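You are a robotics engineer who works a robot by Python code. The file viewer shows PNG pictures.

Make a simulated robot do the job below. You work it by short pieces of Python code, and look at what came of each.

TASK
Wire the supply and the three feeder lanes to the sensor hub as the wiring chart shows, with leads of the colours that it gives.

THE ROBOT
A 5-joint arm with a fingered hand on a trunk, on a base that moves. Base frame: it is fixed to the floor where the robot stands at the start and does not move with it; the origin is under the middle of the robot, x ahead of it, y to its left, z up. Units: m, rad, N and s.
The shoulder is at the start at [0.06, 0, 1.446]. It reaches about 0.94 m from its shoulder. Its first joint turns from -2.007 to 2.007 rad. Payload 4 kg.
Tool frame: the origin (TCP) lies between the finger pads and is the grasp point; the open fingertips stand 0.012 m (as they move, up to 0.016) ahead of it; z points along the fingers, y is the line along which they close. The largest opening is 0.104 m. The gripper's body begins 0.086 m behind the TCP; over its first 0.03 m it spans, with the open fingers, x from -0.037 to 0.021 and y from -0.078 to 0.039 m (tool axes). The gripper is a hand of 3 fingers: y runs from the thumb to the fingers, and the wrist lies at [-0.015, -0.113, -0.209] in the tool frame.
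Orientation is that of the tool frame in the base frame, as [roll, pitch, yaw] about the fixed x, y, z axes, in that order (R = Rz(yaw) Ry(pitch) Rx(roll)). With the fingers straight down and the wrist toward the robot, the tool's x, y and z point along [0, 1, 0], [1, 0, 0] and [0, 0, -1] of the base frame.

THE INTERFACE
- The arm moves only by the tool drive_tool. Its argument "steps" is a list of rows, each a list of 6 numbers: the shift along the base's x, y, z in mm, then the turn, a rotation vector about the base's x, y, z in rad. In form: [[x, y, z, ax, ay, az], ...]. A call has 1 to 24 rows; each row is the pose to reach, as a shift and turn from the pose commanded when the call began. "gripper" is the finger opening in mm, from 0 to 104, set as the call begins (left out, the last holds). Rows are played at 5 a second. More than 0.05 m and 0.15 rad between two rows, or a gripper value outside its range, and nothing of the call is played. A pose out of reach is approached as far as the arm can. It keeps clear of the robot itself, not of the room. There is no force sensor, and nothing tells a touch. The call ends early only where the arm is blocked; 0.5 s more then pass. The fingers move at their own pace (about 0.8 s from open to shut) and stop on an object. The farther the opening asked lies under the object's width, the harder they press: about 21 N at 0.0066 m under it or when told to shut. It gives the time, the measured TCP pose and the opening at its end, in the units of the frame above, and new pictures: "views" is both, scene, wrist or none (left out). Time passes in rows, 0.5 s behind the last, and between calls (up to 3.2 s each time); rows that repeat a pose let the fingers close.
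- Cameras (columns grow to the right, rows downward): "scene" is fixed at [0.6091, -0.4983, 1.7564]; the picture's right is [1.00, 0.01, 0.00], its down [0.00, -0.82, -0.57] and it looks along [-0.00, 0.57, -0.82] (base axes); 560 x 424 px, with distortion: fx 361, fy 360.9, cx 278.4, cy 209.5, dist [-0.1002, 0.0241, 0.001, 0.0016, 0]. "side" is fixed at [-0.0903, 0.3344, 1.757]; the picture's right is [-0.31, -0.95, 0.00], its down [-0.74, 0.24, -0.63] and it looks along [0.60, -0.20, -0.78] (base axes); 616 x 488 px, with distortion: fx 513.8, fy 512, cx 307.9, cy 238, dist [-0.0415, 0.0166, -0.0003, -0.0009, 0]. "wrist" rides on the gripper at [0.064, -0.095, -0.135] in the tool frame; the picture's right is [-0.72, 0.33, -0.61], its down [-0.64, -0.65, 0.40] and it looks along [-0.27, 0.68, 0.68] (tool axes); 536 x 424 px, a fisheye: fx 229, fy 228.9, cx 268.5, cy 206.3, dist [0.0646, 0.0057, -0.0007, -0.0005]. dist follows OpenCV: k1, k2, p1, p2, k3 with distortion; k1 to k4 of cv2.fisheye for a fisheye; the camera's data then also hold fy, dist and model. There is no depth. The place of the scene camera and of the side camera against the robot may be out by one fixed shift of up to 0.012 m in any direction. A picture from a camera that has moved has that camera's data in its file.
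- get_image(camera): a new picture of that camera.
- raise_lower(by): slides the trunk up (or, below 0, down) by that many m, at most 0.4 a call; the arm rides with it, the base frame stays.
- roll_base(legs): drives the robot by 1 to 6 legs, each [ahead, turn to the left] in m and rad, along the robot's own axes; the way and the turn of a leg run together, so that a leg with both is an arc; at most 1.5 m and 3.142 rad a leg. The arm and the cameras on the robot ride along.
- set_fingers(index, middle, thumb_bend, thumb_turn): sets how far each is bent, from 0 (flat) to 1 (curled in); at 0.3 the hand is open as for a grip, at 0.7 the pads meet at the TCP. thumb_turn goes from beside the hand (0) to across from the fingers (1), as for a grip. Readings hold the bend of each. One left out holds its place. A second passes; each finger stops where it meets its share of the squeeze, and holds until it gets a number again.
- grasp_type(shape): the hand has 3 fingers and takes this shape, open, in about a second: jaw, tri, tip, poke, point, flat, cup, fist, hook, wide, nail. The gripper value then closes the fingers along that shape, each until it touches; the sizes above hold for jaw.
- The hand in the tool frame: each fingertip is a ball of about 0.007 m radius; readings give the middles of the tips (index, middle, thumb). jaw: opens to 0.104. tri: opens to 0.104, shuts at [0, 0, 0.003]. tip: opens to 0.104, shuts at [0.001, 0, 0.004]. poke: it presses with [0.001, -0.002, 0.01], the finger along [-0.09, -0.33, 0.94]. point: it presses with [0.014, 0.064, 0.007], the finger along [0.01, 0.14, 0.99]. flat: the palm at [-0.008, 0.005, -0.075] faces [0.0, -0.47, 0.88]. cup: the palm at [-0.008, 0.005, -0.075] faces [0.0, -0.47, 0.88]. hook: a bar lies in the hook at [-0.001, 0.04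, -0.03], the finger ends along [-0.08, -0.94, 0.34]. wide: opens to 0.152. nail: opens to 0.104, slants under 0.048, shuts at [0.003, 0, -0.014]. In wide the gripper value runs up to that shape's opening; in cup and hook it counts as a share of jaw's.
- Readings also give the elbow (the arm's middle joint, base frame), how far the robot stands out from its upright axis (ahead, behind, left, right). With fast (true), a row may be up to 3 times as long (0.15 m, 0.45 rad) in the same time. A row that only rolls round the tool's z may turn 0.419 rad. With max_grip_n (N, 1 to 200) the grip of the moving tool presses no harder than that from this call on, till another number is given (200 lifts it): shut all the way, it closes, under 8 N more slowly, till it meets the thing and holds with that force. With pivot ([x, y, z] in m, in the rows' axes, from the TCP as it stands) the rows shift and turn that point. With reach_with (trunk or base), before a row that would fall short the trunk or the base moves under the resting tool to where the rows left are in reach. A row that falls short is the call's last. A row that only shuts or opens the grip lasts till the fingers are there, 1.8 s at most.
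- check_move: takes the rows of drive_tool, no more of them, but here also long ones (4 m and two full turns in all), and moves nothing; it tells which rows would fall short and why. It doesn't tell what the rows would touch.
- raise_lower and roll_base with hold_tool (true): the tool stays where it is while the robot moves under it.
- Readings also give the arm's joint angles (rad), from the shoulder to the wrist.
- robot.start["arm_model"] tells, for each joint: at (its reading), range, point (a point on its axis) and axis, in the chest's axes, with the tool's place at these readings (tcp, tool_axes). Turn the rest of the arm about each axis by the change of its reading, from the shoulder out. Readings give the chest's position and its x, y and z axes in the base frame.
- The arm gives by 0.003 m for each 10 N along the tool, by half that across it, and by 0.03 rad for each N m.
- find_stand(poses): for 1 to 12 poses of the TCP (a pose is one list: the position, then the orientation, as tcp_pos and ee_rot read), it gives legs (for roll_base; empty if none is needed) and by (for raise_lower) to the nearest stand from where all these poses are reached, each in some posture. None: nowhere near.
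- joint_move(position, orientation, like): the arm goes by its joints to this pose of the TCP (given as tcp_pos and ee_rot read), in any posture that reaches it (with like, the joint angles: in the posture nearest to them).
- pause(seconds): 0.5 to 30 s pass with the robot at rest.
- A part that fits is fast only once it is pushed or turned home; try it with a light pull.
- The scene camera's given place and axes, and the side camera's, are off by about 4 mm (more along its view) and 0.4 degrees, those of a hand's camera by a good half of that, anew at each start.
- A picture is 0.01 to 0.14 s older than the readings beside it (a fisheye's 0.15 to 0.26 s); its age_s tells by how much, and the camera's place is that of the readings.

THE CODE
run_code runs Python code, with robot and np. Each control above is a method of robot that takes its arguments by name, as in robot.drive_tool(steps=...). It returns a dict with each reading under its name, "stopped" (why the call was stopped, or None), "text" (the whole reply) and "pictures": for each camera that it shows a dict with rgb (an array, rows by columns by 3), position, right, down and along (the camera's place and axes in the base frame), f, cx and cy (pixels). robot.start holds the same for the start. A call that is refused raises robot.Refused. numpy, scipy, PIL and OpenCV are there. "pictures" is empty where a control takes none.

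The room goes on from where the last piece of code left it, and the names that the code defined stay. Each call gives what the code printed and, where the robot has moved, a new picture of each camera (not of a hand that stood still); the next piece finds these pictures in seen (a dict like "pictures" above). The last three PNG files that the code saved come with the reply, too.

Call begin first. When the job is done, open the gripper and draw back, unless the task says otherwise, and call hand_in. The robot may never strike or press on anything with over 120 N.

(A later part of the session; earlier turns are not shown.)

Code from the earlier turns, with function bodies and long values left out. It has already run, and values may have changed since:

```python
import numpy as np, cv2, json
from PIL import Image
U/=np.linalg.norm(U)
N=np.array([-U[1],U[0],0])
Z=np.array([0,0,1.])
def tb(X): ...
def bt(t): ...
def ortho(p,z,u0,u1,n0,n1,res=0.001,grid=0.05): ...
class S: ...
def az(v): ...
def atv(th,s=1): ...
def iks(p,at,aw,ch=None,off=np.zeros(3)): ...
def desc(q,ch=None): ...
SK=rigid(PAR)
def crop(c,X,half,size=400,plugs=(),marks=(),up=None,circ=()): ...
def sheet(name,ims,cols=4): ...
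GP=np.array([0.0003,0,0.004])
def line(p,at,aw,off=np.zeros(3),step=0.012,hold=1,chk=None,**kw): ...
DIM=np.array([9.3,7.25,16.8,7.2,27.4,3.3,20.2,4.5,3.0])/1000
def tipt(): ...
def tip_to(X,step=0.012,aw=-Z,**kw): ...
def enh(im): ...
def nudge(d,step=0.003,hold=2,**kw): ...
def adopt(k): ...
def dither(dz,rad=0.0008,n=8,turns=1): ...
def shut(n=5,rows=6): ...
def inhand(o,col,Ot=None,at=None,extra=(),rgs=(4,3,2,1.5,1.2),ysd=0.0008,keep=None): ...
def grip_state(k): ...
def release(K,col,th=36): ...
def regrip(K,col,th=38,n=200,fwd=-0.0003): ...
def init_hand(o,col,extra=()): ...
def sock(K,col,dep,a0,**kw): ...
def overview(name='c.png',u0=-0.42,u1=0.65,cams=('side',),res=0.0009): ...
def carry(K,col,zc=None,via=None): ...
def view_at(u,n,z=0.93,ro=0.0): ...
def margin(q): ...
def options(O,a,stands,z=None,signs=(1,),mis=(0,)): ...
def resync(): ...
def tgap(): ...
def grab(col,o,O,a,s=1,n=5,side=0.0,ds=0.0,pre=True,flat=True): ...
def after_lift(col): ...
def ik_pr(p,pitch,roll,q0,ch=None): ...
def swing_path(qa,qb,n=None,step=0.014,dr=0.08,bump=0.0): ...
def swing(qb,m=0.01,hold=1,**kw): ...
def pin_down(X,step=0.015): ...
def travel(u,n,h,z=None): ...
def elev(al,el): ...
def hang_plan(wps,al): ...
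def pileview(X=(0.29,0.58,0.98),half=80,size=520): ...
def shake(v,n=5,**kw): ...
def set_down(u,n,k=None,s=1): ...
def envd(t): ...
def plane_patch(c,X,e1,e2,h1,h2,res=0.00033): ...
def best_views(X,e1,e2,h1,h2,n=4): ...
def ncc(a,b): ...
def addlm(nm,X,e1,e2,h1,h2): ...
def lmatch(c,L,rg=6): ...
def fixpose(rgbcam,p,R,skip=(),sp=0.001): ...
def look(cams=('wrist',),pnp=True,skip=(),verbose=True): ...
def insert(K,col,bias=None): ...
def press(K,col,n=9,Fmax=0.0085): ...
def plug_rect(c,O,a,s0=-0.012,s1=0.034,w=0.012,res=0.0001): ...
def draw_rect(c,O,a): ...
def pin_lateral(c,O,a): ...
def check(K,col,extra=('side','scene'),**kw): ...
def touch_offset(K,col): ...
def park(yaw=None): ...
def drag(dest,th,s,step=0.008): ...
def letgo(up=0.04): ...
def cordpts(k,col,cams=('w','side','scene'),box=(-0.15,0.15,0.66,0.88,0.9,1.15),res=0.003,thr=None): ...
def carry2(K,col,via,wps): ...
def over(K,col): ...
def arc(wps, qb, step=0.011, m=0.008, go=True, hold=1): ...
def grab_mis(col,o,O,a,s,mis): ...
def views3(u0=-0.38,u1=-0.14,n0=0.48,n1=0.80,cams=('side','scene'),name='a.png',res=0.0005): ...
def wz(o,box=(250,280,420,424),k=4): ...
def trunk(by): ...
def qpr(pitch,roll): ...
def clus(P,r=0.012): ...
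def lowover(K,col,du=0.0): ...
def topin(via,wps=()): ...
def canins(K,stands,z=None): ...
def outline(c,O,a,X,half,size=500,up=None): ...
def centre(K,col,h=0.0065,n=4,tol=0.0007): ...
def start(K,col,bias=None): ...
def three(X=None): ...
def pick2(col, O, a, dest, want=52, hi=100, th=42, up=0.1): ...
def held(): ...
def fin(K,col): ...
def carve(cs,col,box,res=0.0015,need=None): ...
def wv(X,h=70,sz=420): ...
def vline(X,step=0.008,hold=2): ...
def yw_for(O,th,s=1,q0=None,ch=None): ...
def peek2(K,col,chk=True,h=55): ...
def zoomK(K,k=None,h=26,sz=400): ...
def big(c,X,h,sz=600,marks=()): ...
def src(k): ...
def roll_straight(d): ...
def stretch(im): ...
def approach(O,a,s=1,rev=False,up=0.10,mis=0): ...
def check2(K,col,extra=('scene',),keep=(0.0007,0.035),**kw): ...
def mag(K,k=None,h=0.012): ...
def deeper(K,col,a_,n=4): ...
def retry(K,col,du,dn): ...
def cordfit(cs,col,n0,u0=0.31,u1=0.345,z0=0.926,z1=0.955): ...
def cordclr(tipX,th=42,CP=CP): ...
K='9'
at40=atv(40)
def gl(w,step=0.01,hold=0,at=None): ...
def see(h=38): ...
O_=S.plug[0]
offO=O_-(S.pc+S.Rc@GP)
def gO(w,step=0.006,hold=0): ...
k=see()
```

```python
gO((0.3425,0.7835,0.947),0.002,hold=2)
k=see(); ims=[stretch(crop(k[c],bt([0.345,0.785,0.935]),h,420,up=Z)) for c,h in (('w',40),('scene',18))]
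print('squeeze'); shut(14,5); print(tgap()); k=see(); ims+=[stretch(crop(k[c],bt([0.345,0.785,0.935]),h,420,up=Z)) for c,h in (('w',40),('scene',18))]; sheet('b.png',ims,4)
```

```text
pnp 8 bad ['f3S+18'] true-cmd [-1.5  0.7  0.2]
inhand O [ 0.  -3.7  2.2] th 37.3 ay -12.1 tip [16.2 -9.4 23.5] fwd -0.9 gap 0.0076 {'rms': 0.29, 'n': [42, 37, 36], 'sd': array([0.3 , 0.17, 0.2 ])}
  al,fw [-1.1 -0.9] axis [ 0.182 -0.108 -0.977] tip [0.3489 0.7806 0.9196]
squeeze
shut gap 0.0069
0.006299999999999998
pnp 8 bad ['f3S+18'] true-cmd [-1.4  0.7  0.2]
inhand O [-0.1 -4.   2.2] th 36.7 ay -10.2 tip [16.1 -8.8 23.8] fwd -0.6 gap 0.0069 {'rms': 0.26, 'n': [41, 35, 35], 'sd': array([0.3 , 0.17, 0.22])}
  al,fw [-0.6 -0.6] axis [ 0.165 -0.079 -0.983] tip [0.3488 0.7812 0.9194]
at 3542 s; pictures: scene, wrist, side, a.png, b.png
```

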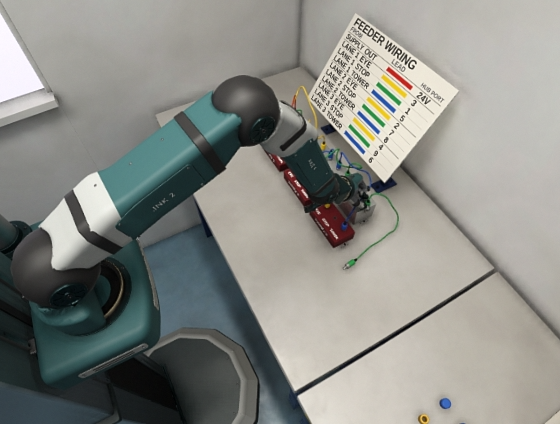

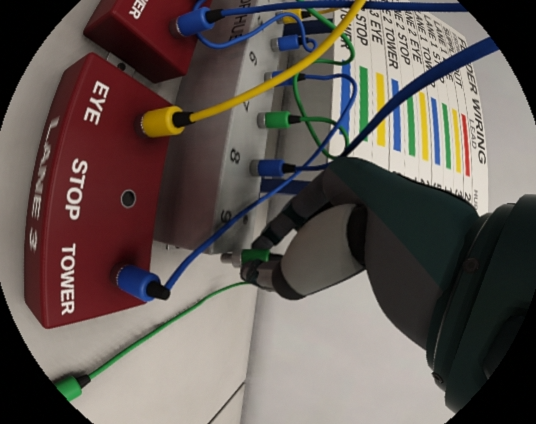

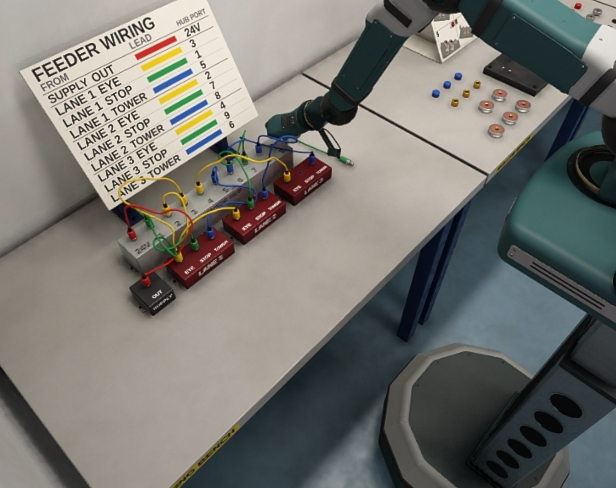

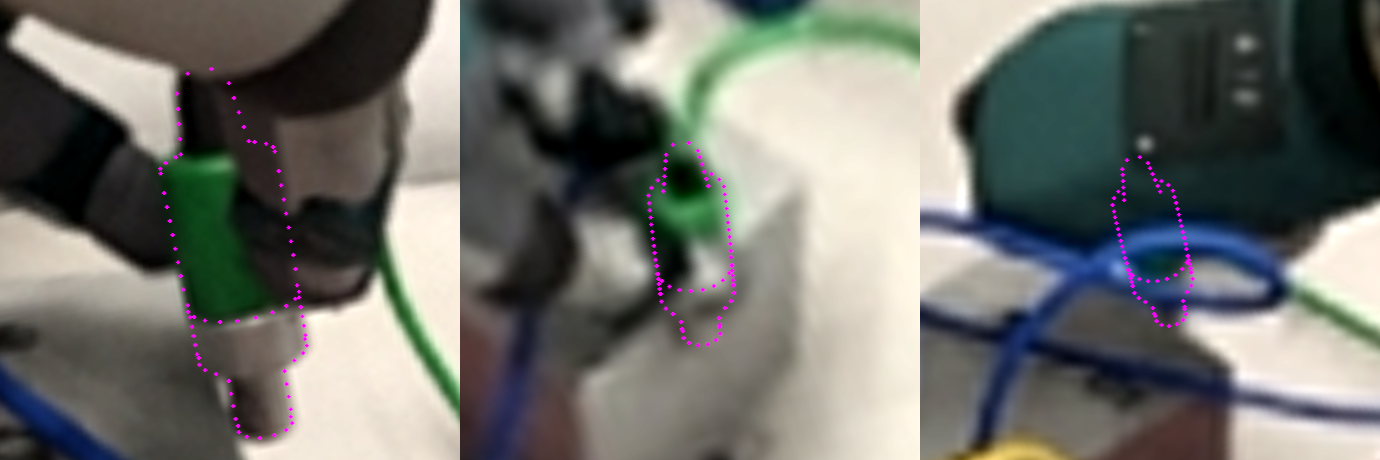

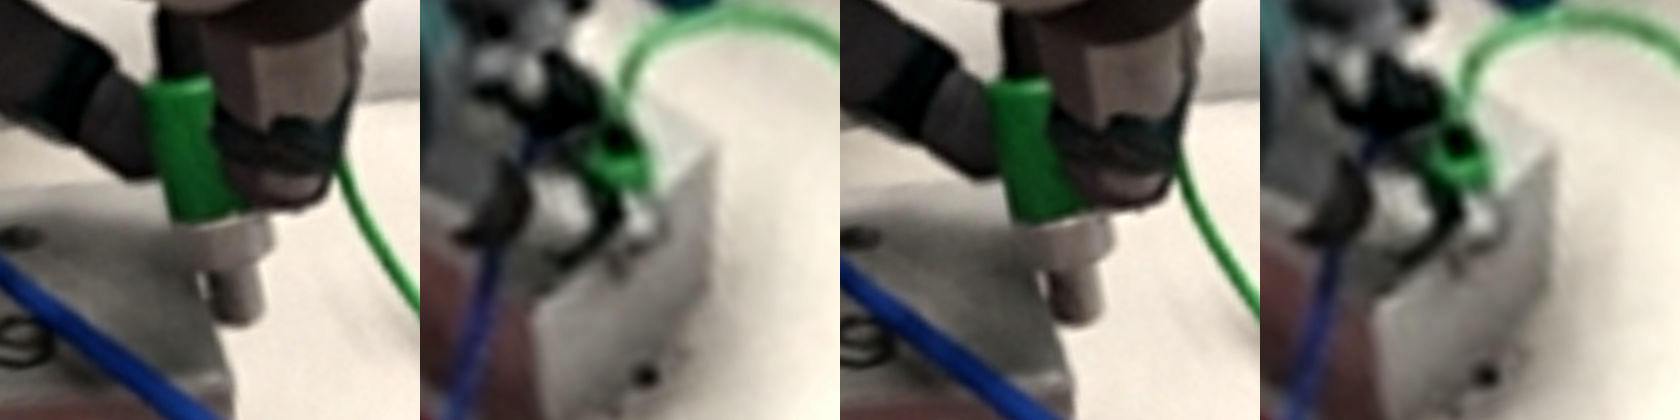

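```python
gO((0.349,0.788,0.949),0.003); gO((0.349,0.79,0.968),0.008,hold=2)
k=see(); print(tgap())
for q in iks(SK[K]-Z*0.004,S.at,-Z,None,tipt()):
    if q[3]<0.5: print(desc(q))
```

```text
pnp 8 bad ['f3S-18'] true-cmd [-1.2  0.2  0.8]
inhand O [ 0.2 -3.7  2.1] th 42.3 ay -9.3 tip [18.4 -8.2 22.1] fwd -1.5 gap 0.0069 {'rms': 0.24, 'n': [51, 38, 29], 'sd': array([0.29, 0.16, 0.18])}
  al,fw [-0.5 -1.5] axis [ 0.092 -0.14  -0.986] tip [0.3531 0.7856 0.9409]
0.006499999999999997
q=[-0.16  1.18  1.57 -0.68 -0.86] psi=99 zaz=57 yaz=137 clr=(0.0058, 'plugs', 2)
at 3544 s; pictures: scene, wrist, side, a.png
```

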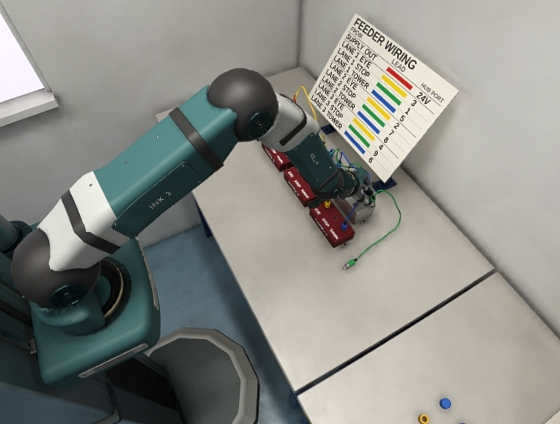

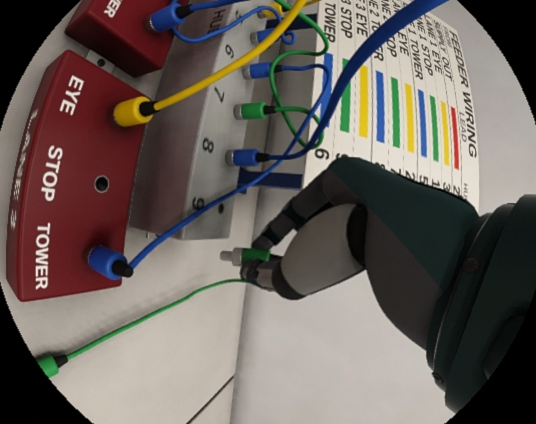

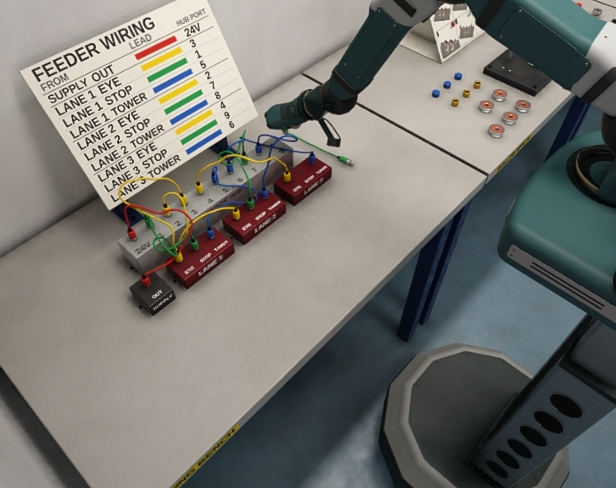

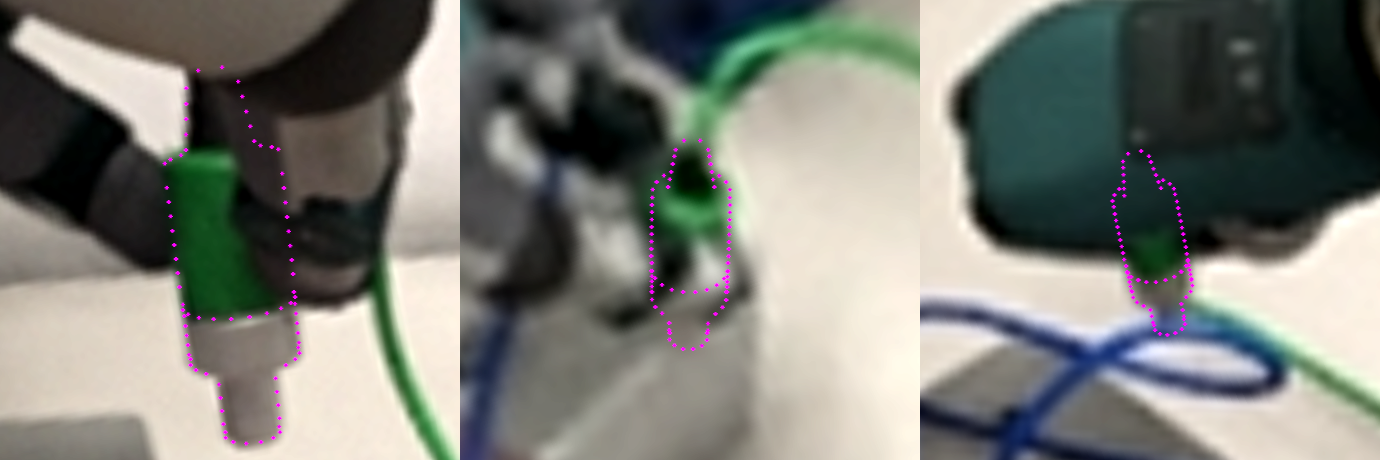

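```python
S.ims=[]
tip_to(SK[K]+Z*0.014+U*0.012,0.008,chk=0.005,hold=0); tip_to(SK[K]+Z*0.0065+U*0.002-N*0.001,0.005,chk=0.003,hold=2); held()
k=check2(K,'g',keep=(0.0012,0.06),rgs=(5,4,3,2,1.5)); sheet('a.png',mag(K,k,0.011),4)
for n0 in (0.77,0.785,0.795,0.81): print(n0,np.round(cordfit([k['w'],k['side'],k['scene']],'b',n0,u0=0.29,u1=0.335,z1=0.945),4))
Image.fromarray(ortho(k['w'],0.9285,0.28,0.35,0.75,0.83,0.00015)).save('b.png')
```

```text
pnp 4 bad [] true-cmd [-1.4  1.3  0.1]
inhand O [ 0.1 -3.8  2.1] th 42.1 ay -8.4 tip [18.3 -7.7 22.2] fwd -1.1 gap 0.0069 {'rms': 0.25, 'n': [43, 30], 'sd': array([0.29, 0.17, 0.14])}
  tip-socket [0.2 0.6 6.7] axis [-0.013  0.015 -1.   ]
0.77 [0.3202 0.9284 0.4997]
0.785 [0.3117 0.929  0.4131]
0.795 [0.3099 0.9264 0.3804]
0.81 [0.2965 0.9322 0.056 ]
at 3547 s; pictures: scene, wrist, side, a.png, b.png
```

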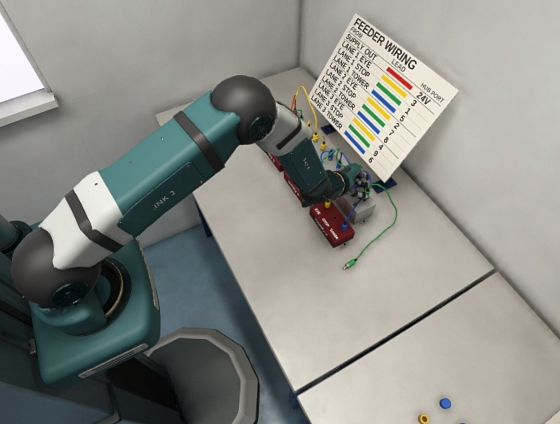

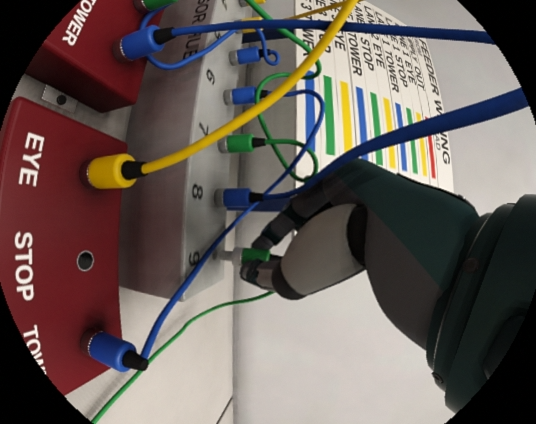

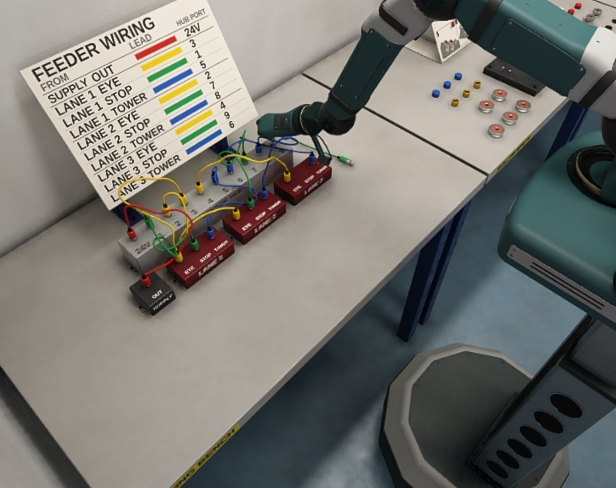

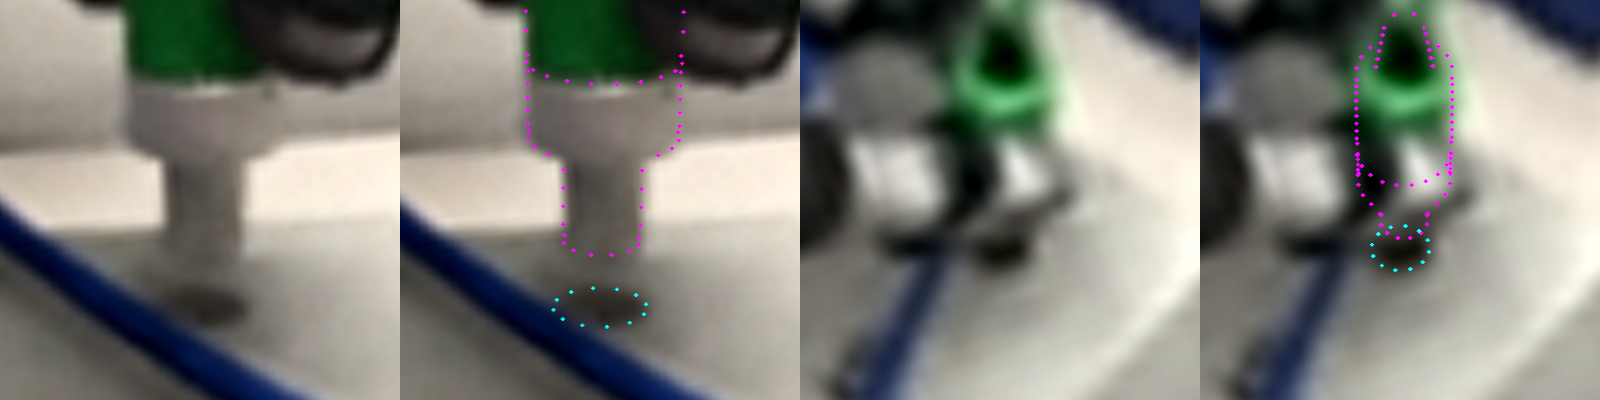

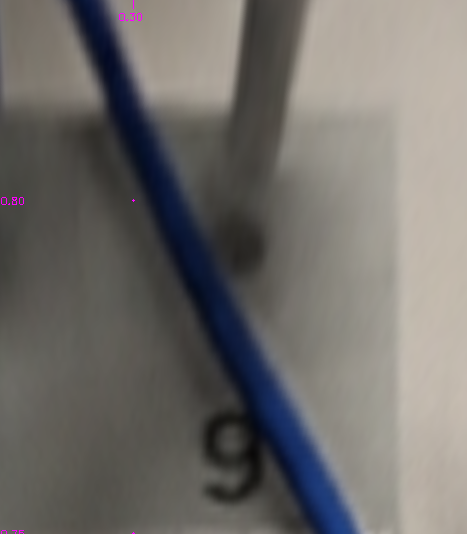

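```python
nudge(-Z*0.0035,hold=3); k=check2(K,'g'); ims=mag(K,k,0.011)
d=tb(S.d); cor=-np.array([d[0],d[1]-0.0005,0]); cor=np.clip(cor,-0.001,0.001); print('cor',np.round(cor*1000,1))
nudge(U*cor[0]+N*cor[1]-Z*(d[2]-0.0011),hold=1); S.loaded=True; S.e0=S.e.copy()
dither(0.0016,0.0011); dither(0.002,0.0009); S.ims=[]; a_,al,fw=sock(K,'g',0.0015,-Z); sheet('b.png',ims+mag(K,S.k,0.011),4)
```

```text
pnp 5 bad [] true-cmd [-1.8  1.1  1. ]
inhand O [ 0.1 -3.8  2.1] th 42.2 ay -8.3 tip [18.3 -7.7 22.2] fwd -1.0 gap 0.0069 {'rms': 0.23, 'n': [47, 29], 'sd': array([0.23, 0.15, 0.12])}
  tip-socket [-0.2  0.5  4.1] axis [-0.015  0.015 -1.   ]
cor [ 0.2  0.  -0. ]
 dep -0.4 lean -1,2 give 0.9 pnp 5 al -3.5 fw -1.5 gap 3
at 3556 s; pictures: scene, wrist, side, b.png
```

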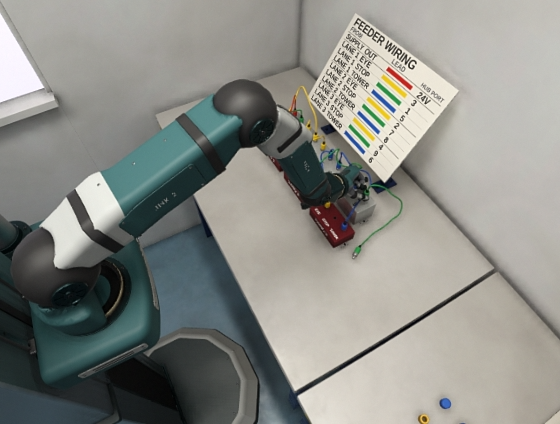

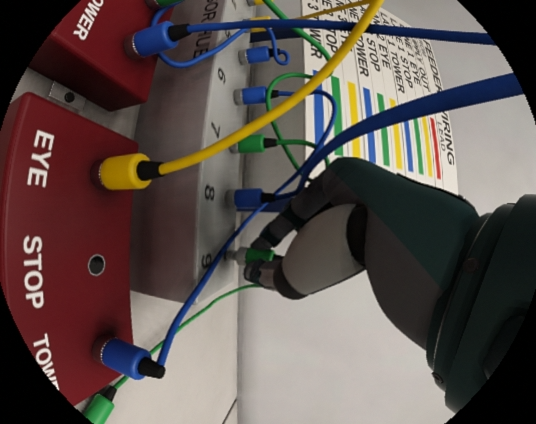

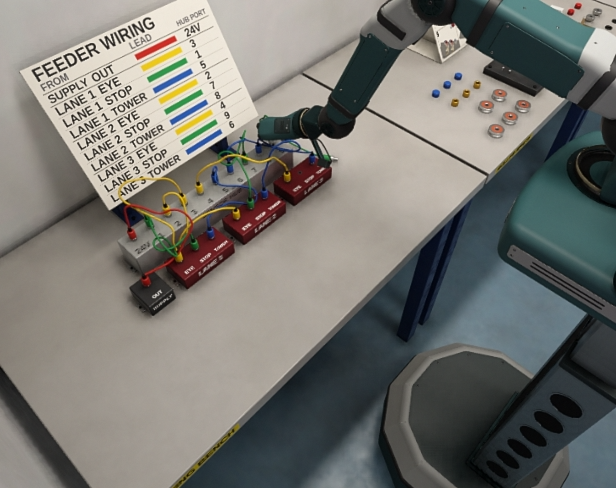

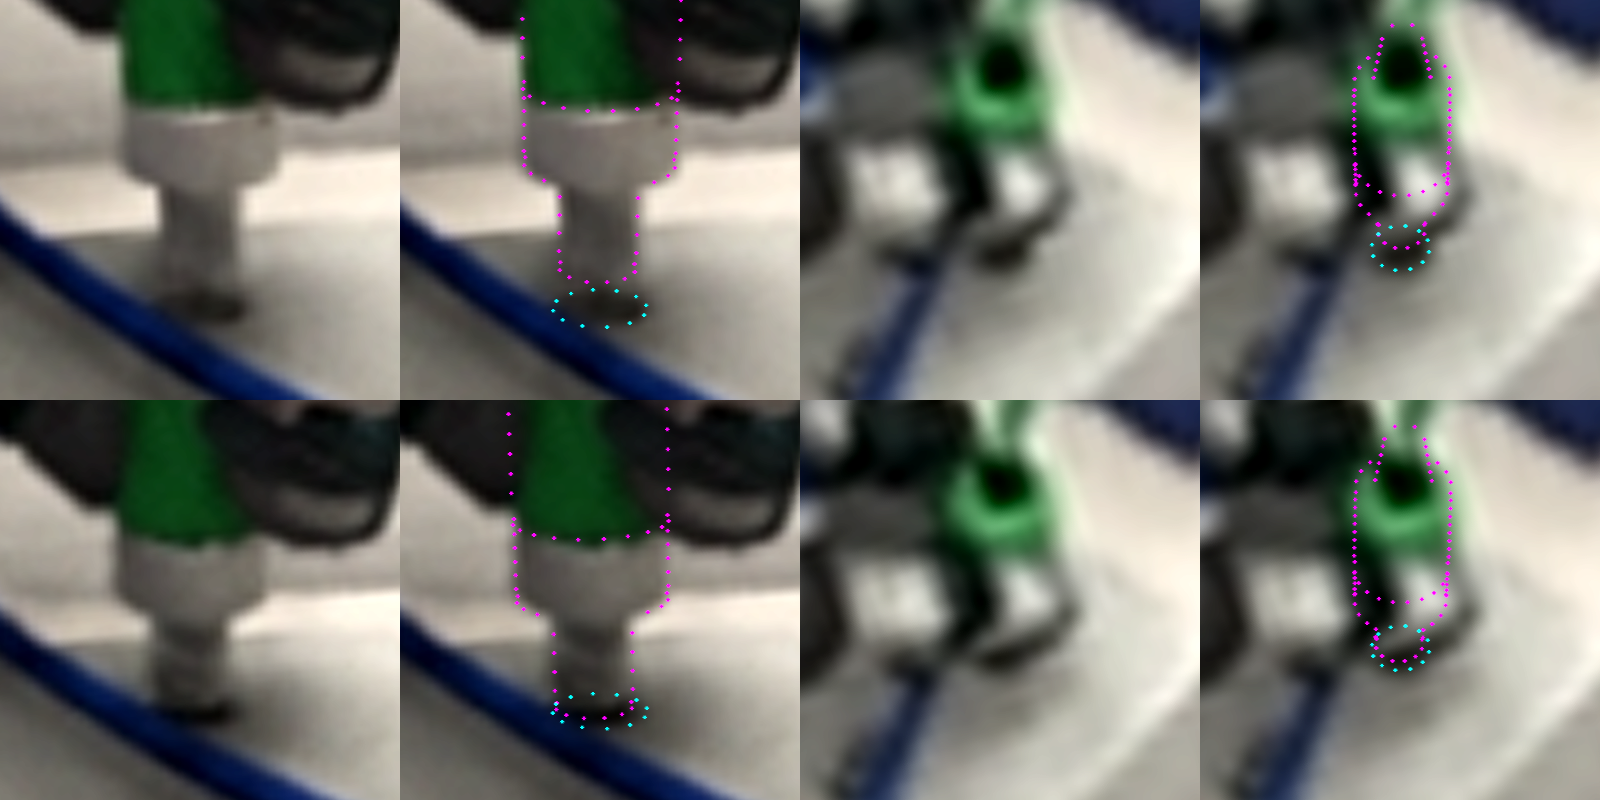

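```python
print(tgap(),S.r['fingertips'])
d=touch_offset(K,'g'); print(np.round(tb(d)*1000,2))
k=S.k
print('scene right az',az(np.cross(SK[K]-k['scene']['position'],Z)),'wrist right az',az(np.cross(SK[K]-k['w']['position'],Z)))
sheet('a.png',[stretch(crop(k['w'],SK[K]+Z*0.005,13,520,up=Z)),stretch(crop(k['w'],SK[K]+Z*0.005,13,520,[S.plug],up=Z,circ=[(SK[K],0.0045)])),stretch(crop(k['scene'],SK[K]+Z*0.012,9,520,[S.plug],up=Z,circ=[(SK[K],0.0045)]))],3)
```

```text
0.006 [[0.0015, 0.0073, 0.0048], [-0.0088, -0.0016, -0.0584], [-0.0031, -0.0132, 0.0029]]
[-1.05  2.84  0.  ]
scene right az 40.00743507312224 wrist right az -8.864346258192239
at 3556 s; pictures: a.png
```

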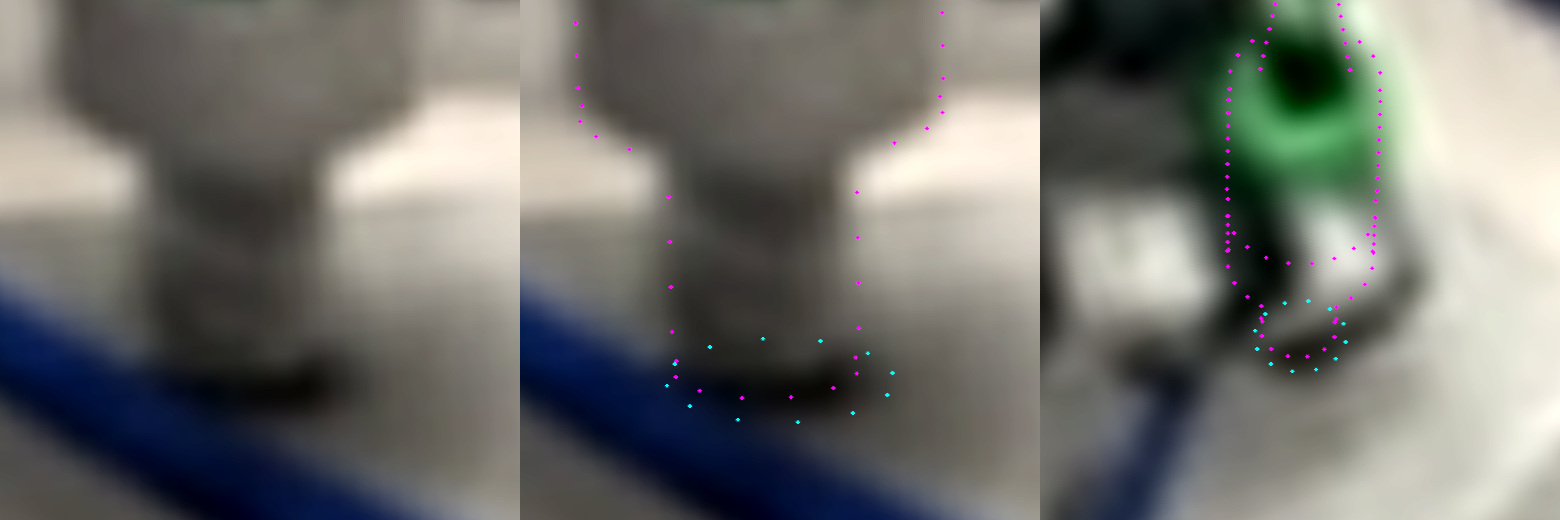

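```python
nudge(Z*0.0025,hold=1); nudge(U*0.0008-N*0.0017,hold=3); S.loaded=False
k=check2(K,'g',keep=(0.003,0.05)); ims=mag(K,k,0.011); held()
```

```text
pnp 5 bad [] true-cmd [-2.1  1.   0.2]
inhand O [-2.  -2.8  0.3] th 43.0 ay -5.0 tip [16.6 -5.2 20.3] fwd -1.1 gap 0.0034 {'rms': 0.23, 'n': [42, 29], 'sd': array([0.33, 0.19, 0.17])}
  tip-socket [-1.   0.1  2.2] axis [-0.066  0.044 -0.997]
at 3558 s; pictures: scene, wrist, side
```

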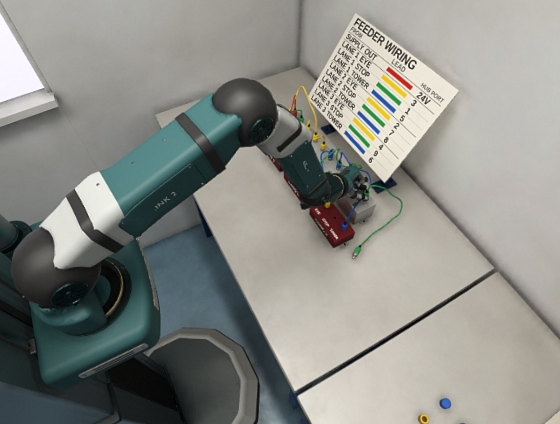

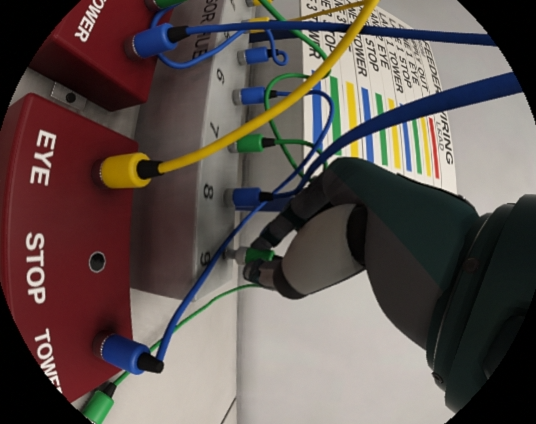

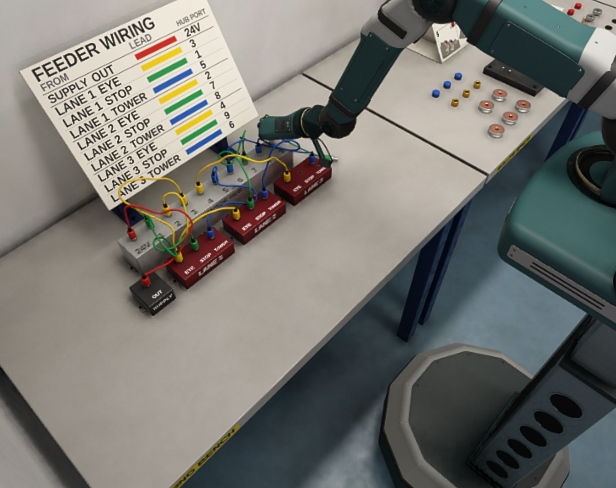

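```python
sheet('b.png',ims,4); print(np.round(np.array(grip_state(k))*1000,1),tgap())
```

```text
[-3.7 -1.1] 0.0066
at 3558 s; pictures: b.png
```

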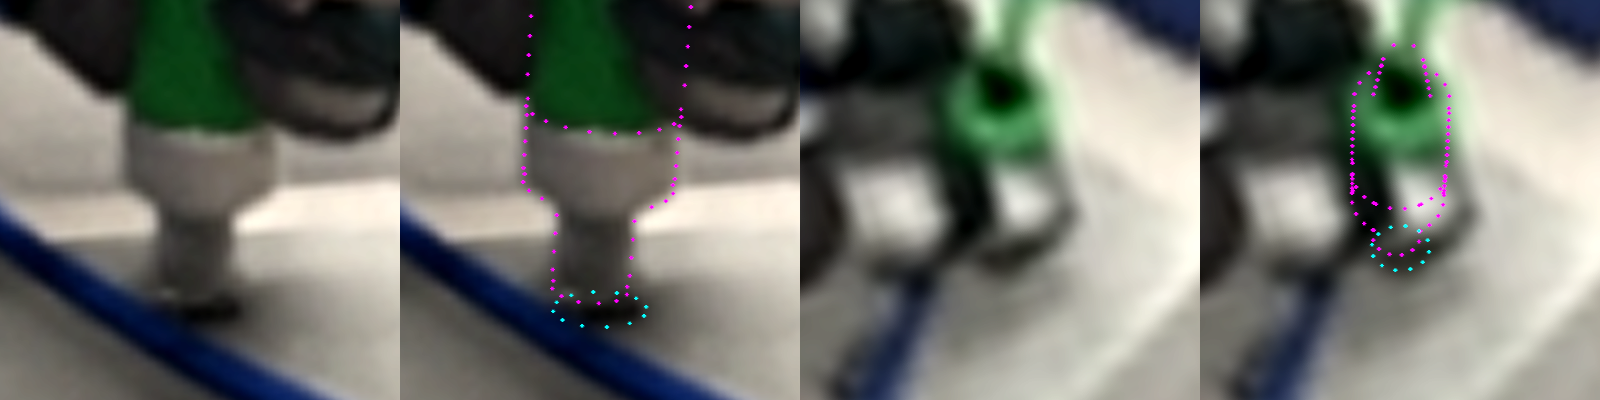

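```python
nudge(U*0.0011-N*0.0003-Z*0.001,hold=2); S.loaded=True; S.e0=S.e.copy()
dither(0.0014,0.0008); dither(0.0014,0.0008); S.ims=[]; a_,al,fw=sock(K,'g',0.0015,-Z); sheet('b.png',mag(K,S.k,0.011),4)
```

```text
dep 1.0 lean 5,-2 give 1.0 pnp 5 al -2.9 fw -0.4 gap 2
at 3563 s; pictures: scene, wrist, side, b.png
```

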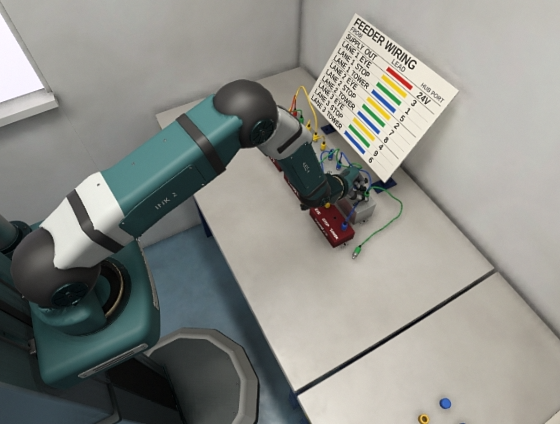

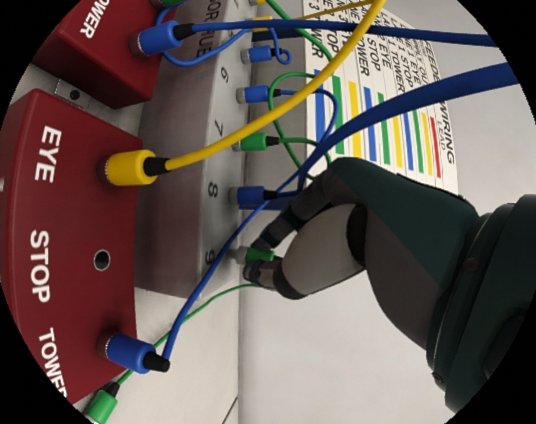

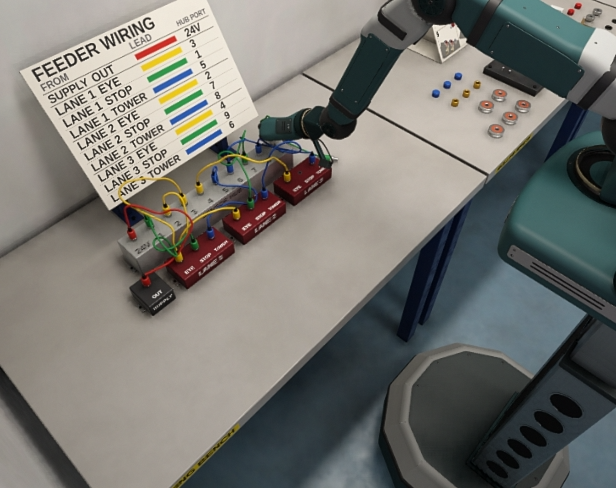

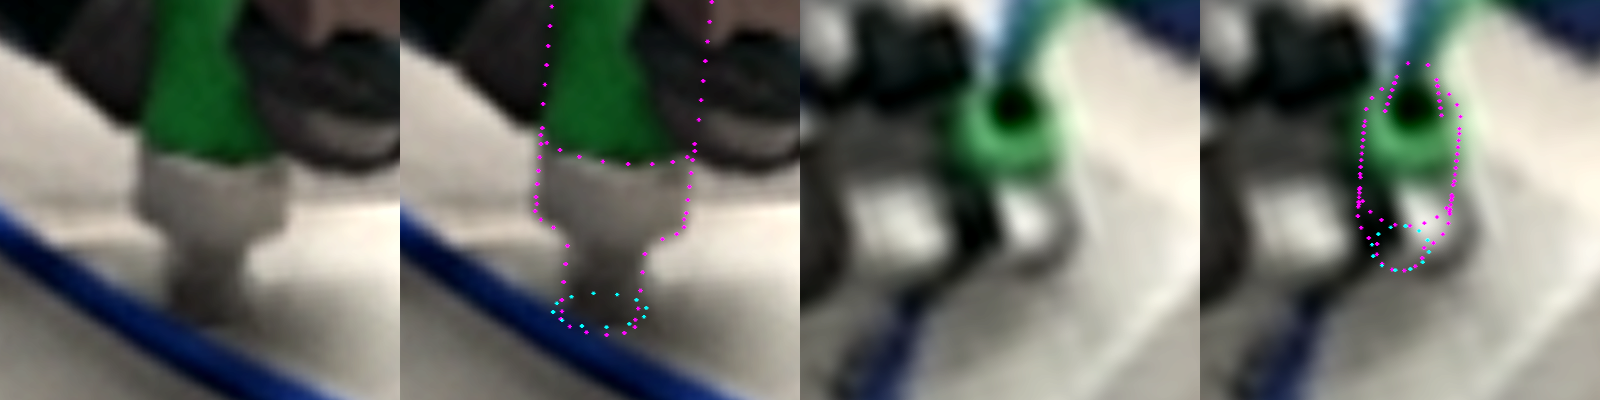

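```python
a_=deeper(K,'g',a_); print(S.dep,tgap())
```

```text
dep 2.2 lean 1,2 give 1.3 pnp 5 al -3.2 fw -0.0 gap 0
 dep 2.8 lean 1,1 give 2.1 pnp 5 al -3.3 fw 0.0 gap 0
 dep 4.2 lean -0,1 give 2.0 pnp 5 al -3.6 fw 0.2 gap 0
0.0041822686521430265 0.003899999999999999
at 3573 s; pictures: scene, wrist, side, a.png
```

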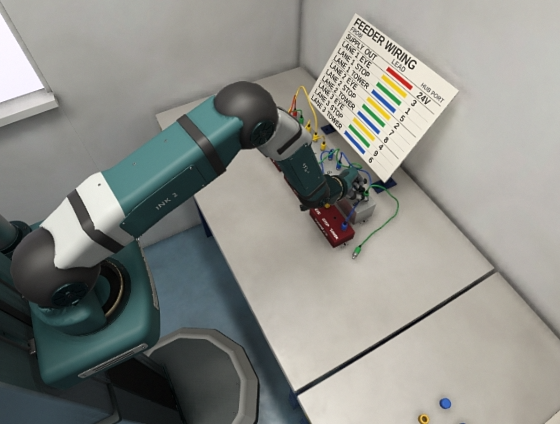

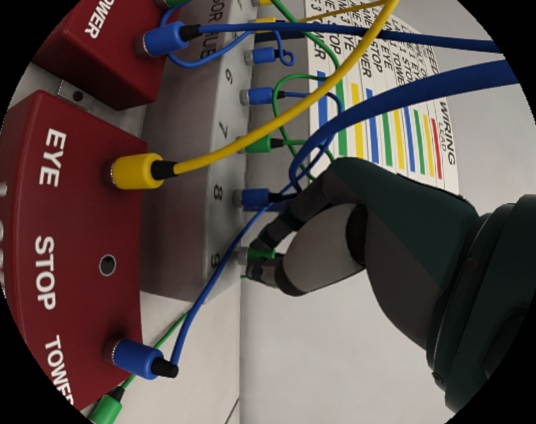

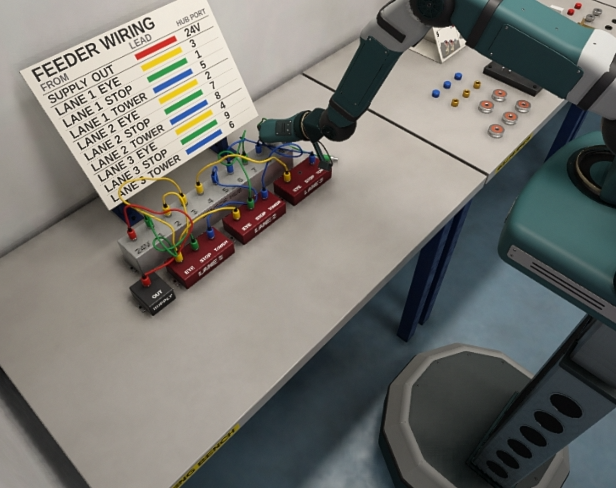

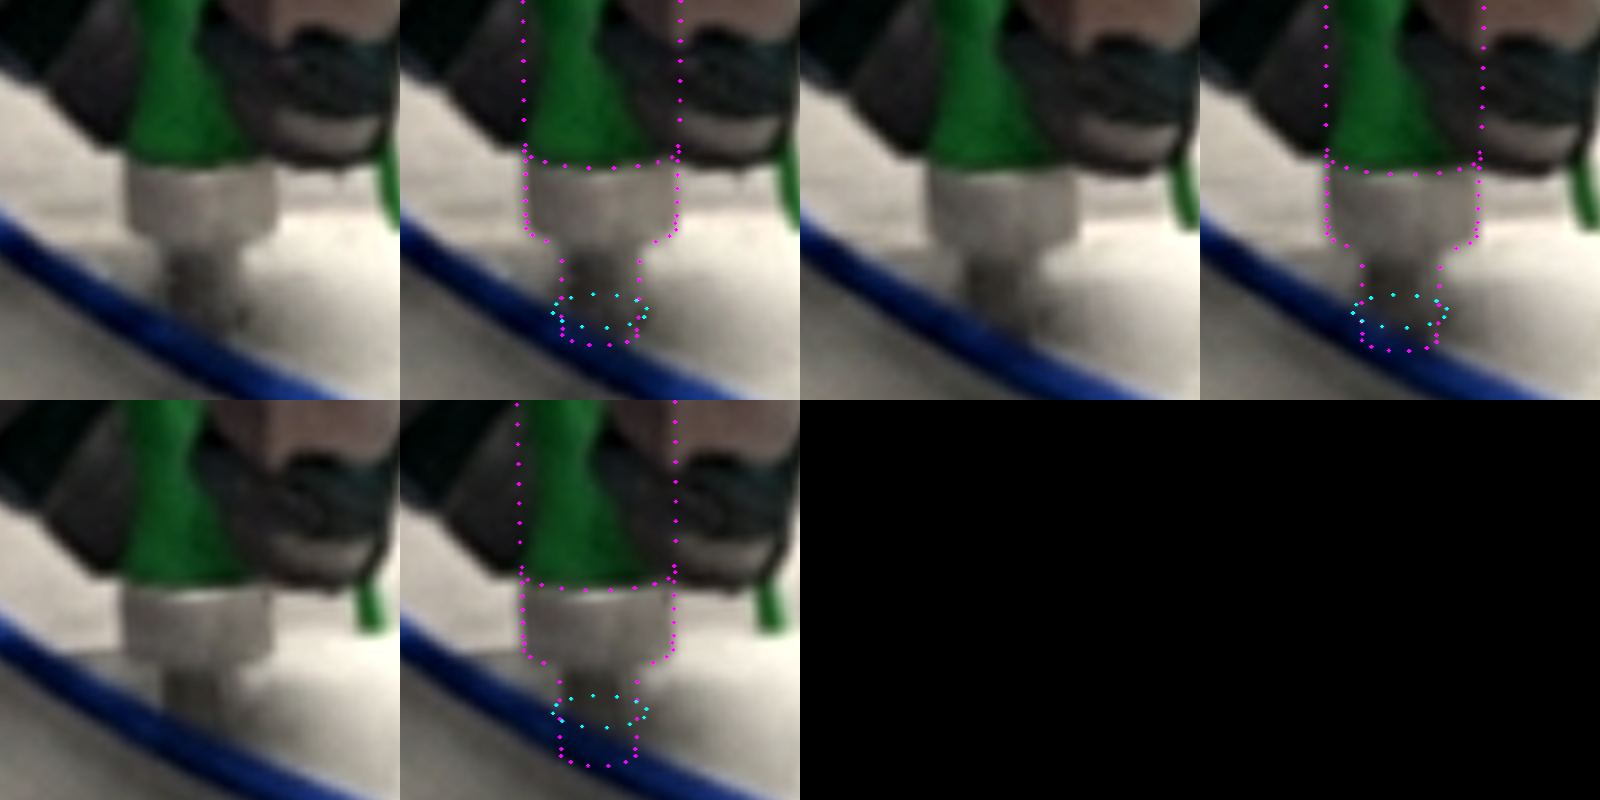

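```python
dither(0.0014,0.0005); a_,al,fw=sock(K,'g',S.dep+0.001,a_,rgs=(4,3,2,1.5,1.2)); S.loaded=False
a_,al,fw=release(K,'g'); k=S.k
for n0 in (0.77,0.78,0.79,0.80,0.81): print(n0,np.round(cordfit([k['w'],k['side'],k['scene']],'b',n0,u0=0.29,u1=0.335,z1=0.945),4))
sheet('a.png',mag(K,k,0.011),4); Image.fromarray(ortho(k['w'],0.9288,0.28,0.35,0.75,0.83,0.00015)).save('b.png')
```

```text
dep 4.5 lean -1,3 give 3.1 pnp 5 al -3.5 fw 0.3 gap 0
 dep 4.3 lean -0,-1 give 0.9 pnp 5 al 19.3 fw -0.7 gap 26
0.77 [0.3195 0.9289 0.3883]
0.78 [0.3142 0.9293 0.5619]
0.79 [0.3106 0.9273 0.4052]
0.8 [0.3071 0.9263 0.1629]
0.81 [0.2998 0.9294 0.1551]
at 3580 s; pictures: scene, wrist, side, a.png, b.png
```

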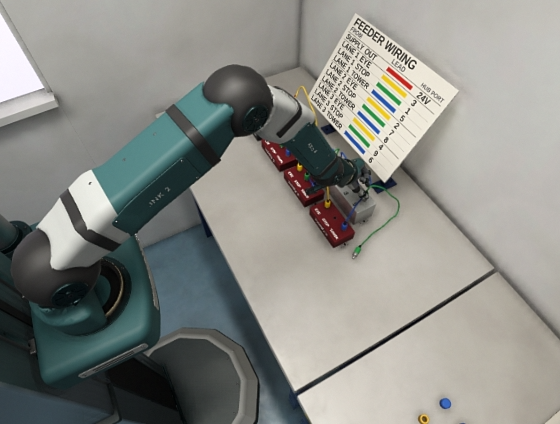

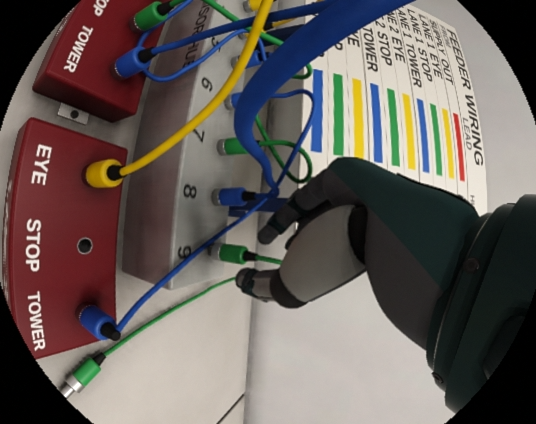

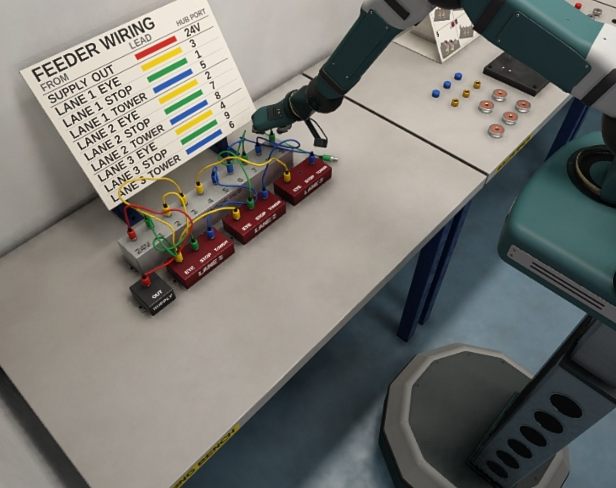

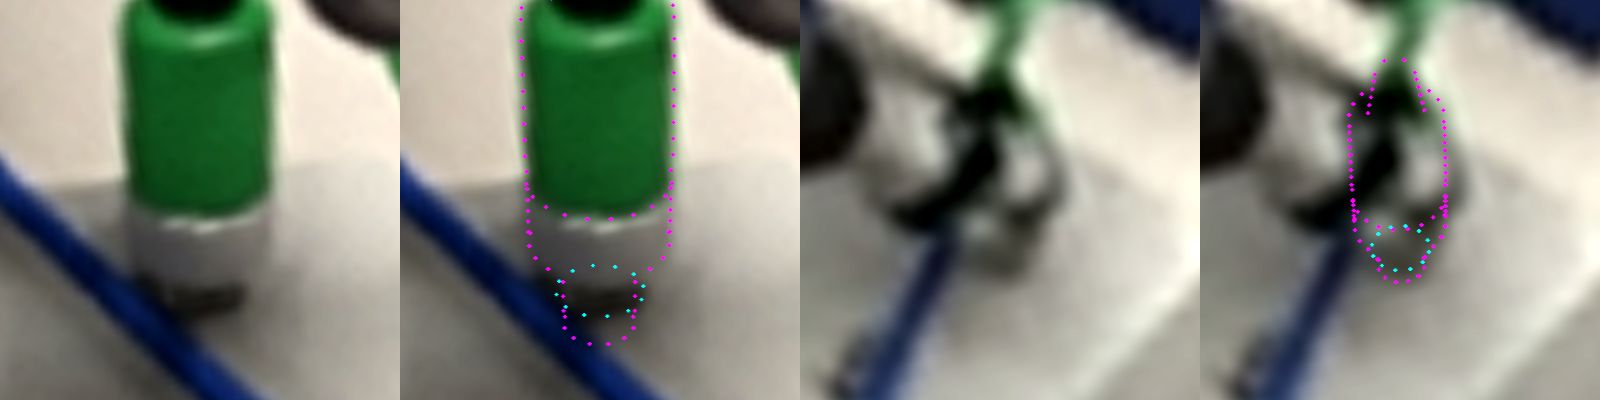

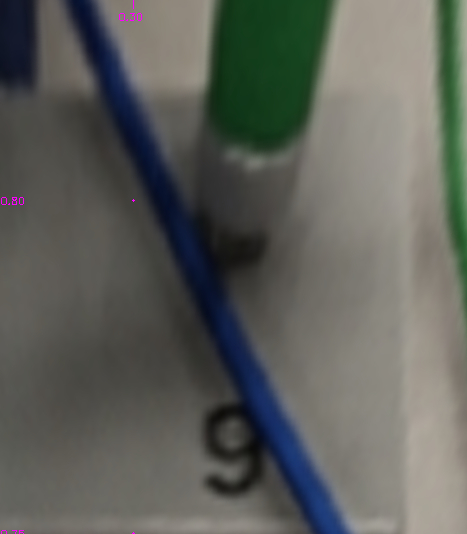

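```python
S.ims=[]
regrip(K,'g'); press(K,'g'); release(K,'g'); print(S.dep)
sheet('b.png',S.ims[-7:],7); sheet('a.png',mag(K,S.k,0.011),4)
```

```text
dep 3.7 lean -0,-3 give 1.3 pnp 5 al 2.5 fw -0.8 gap 26
shut gap 0.0076
 dep 4.1 lean -2,0 give 0.7 pnp 5 al 2.5 fw -1.5 gap 8
 dep 4.5 lean -1,0 give 2.1 pnp 5 al 2.4 fw -1.2 gap 8
 dep 4.4 lean 0,-1 give 3.8 pnp 5 al 1.9 fw -1.4 gap 8
 dep 4.9 lean -2,-0 give 4.7 pnp 5 al 1.9 fw -1.0 gap 8
 dep 5.6 lean 1,1 give 5.9 pnp 5 al 1.7 fw -1.0 gap 8
 dep 6.4 lean -2,1 give 6.6 pnp 5 al 1.3 fw -0.5 gap 8
 dep 9.2 lean -1,-1 give 5.9 pnp 5 al 1.4 fw -0.7 gap 8
 dep 9.9 lean -0,-1 give 6.9 pnp 5 al 1.0 fw -1.2 gap 8
 dep 10.2 lean -1,-1 give 0.9 pnp 3 al 25.3 fw -0.9 gap 28
0.01024499209150468
at 3610 s; pictures: scene, wrist, side, b.png, a.png
```

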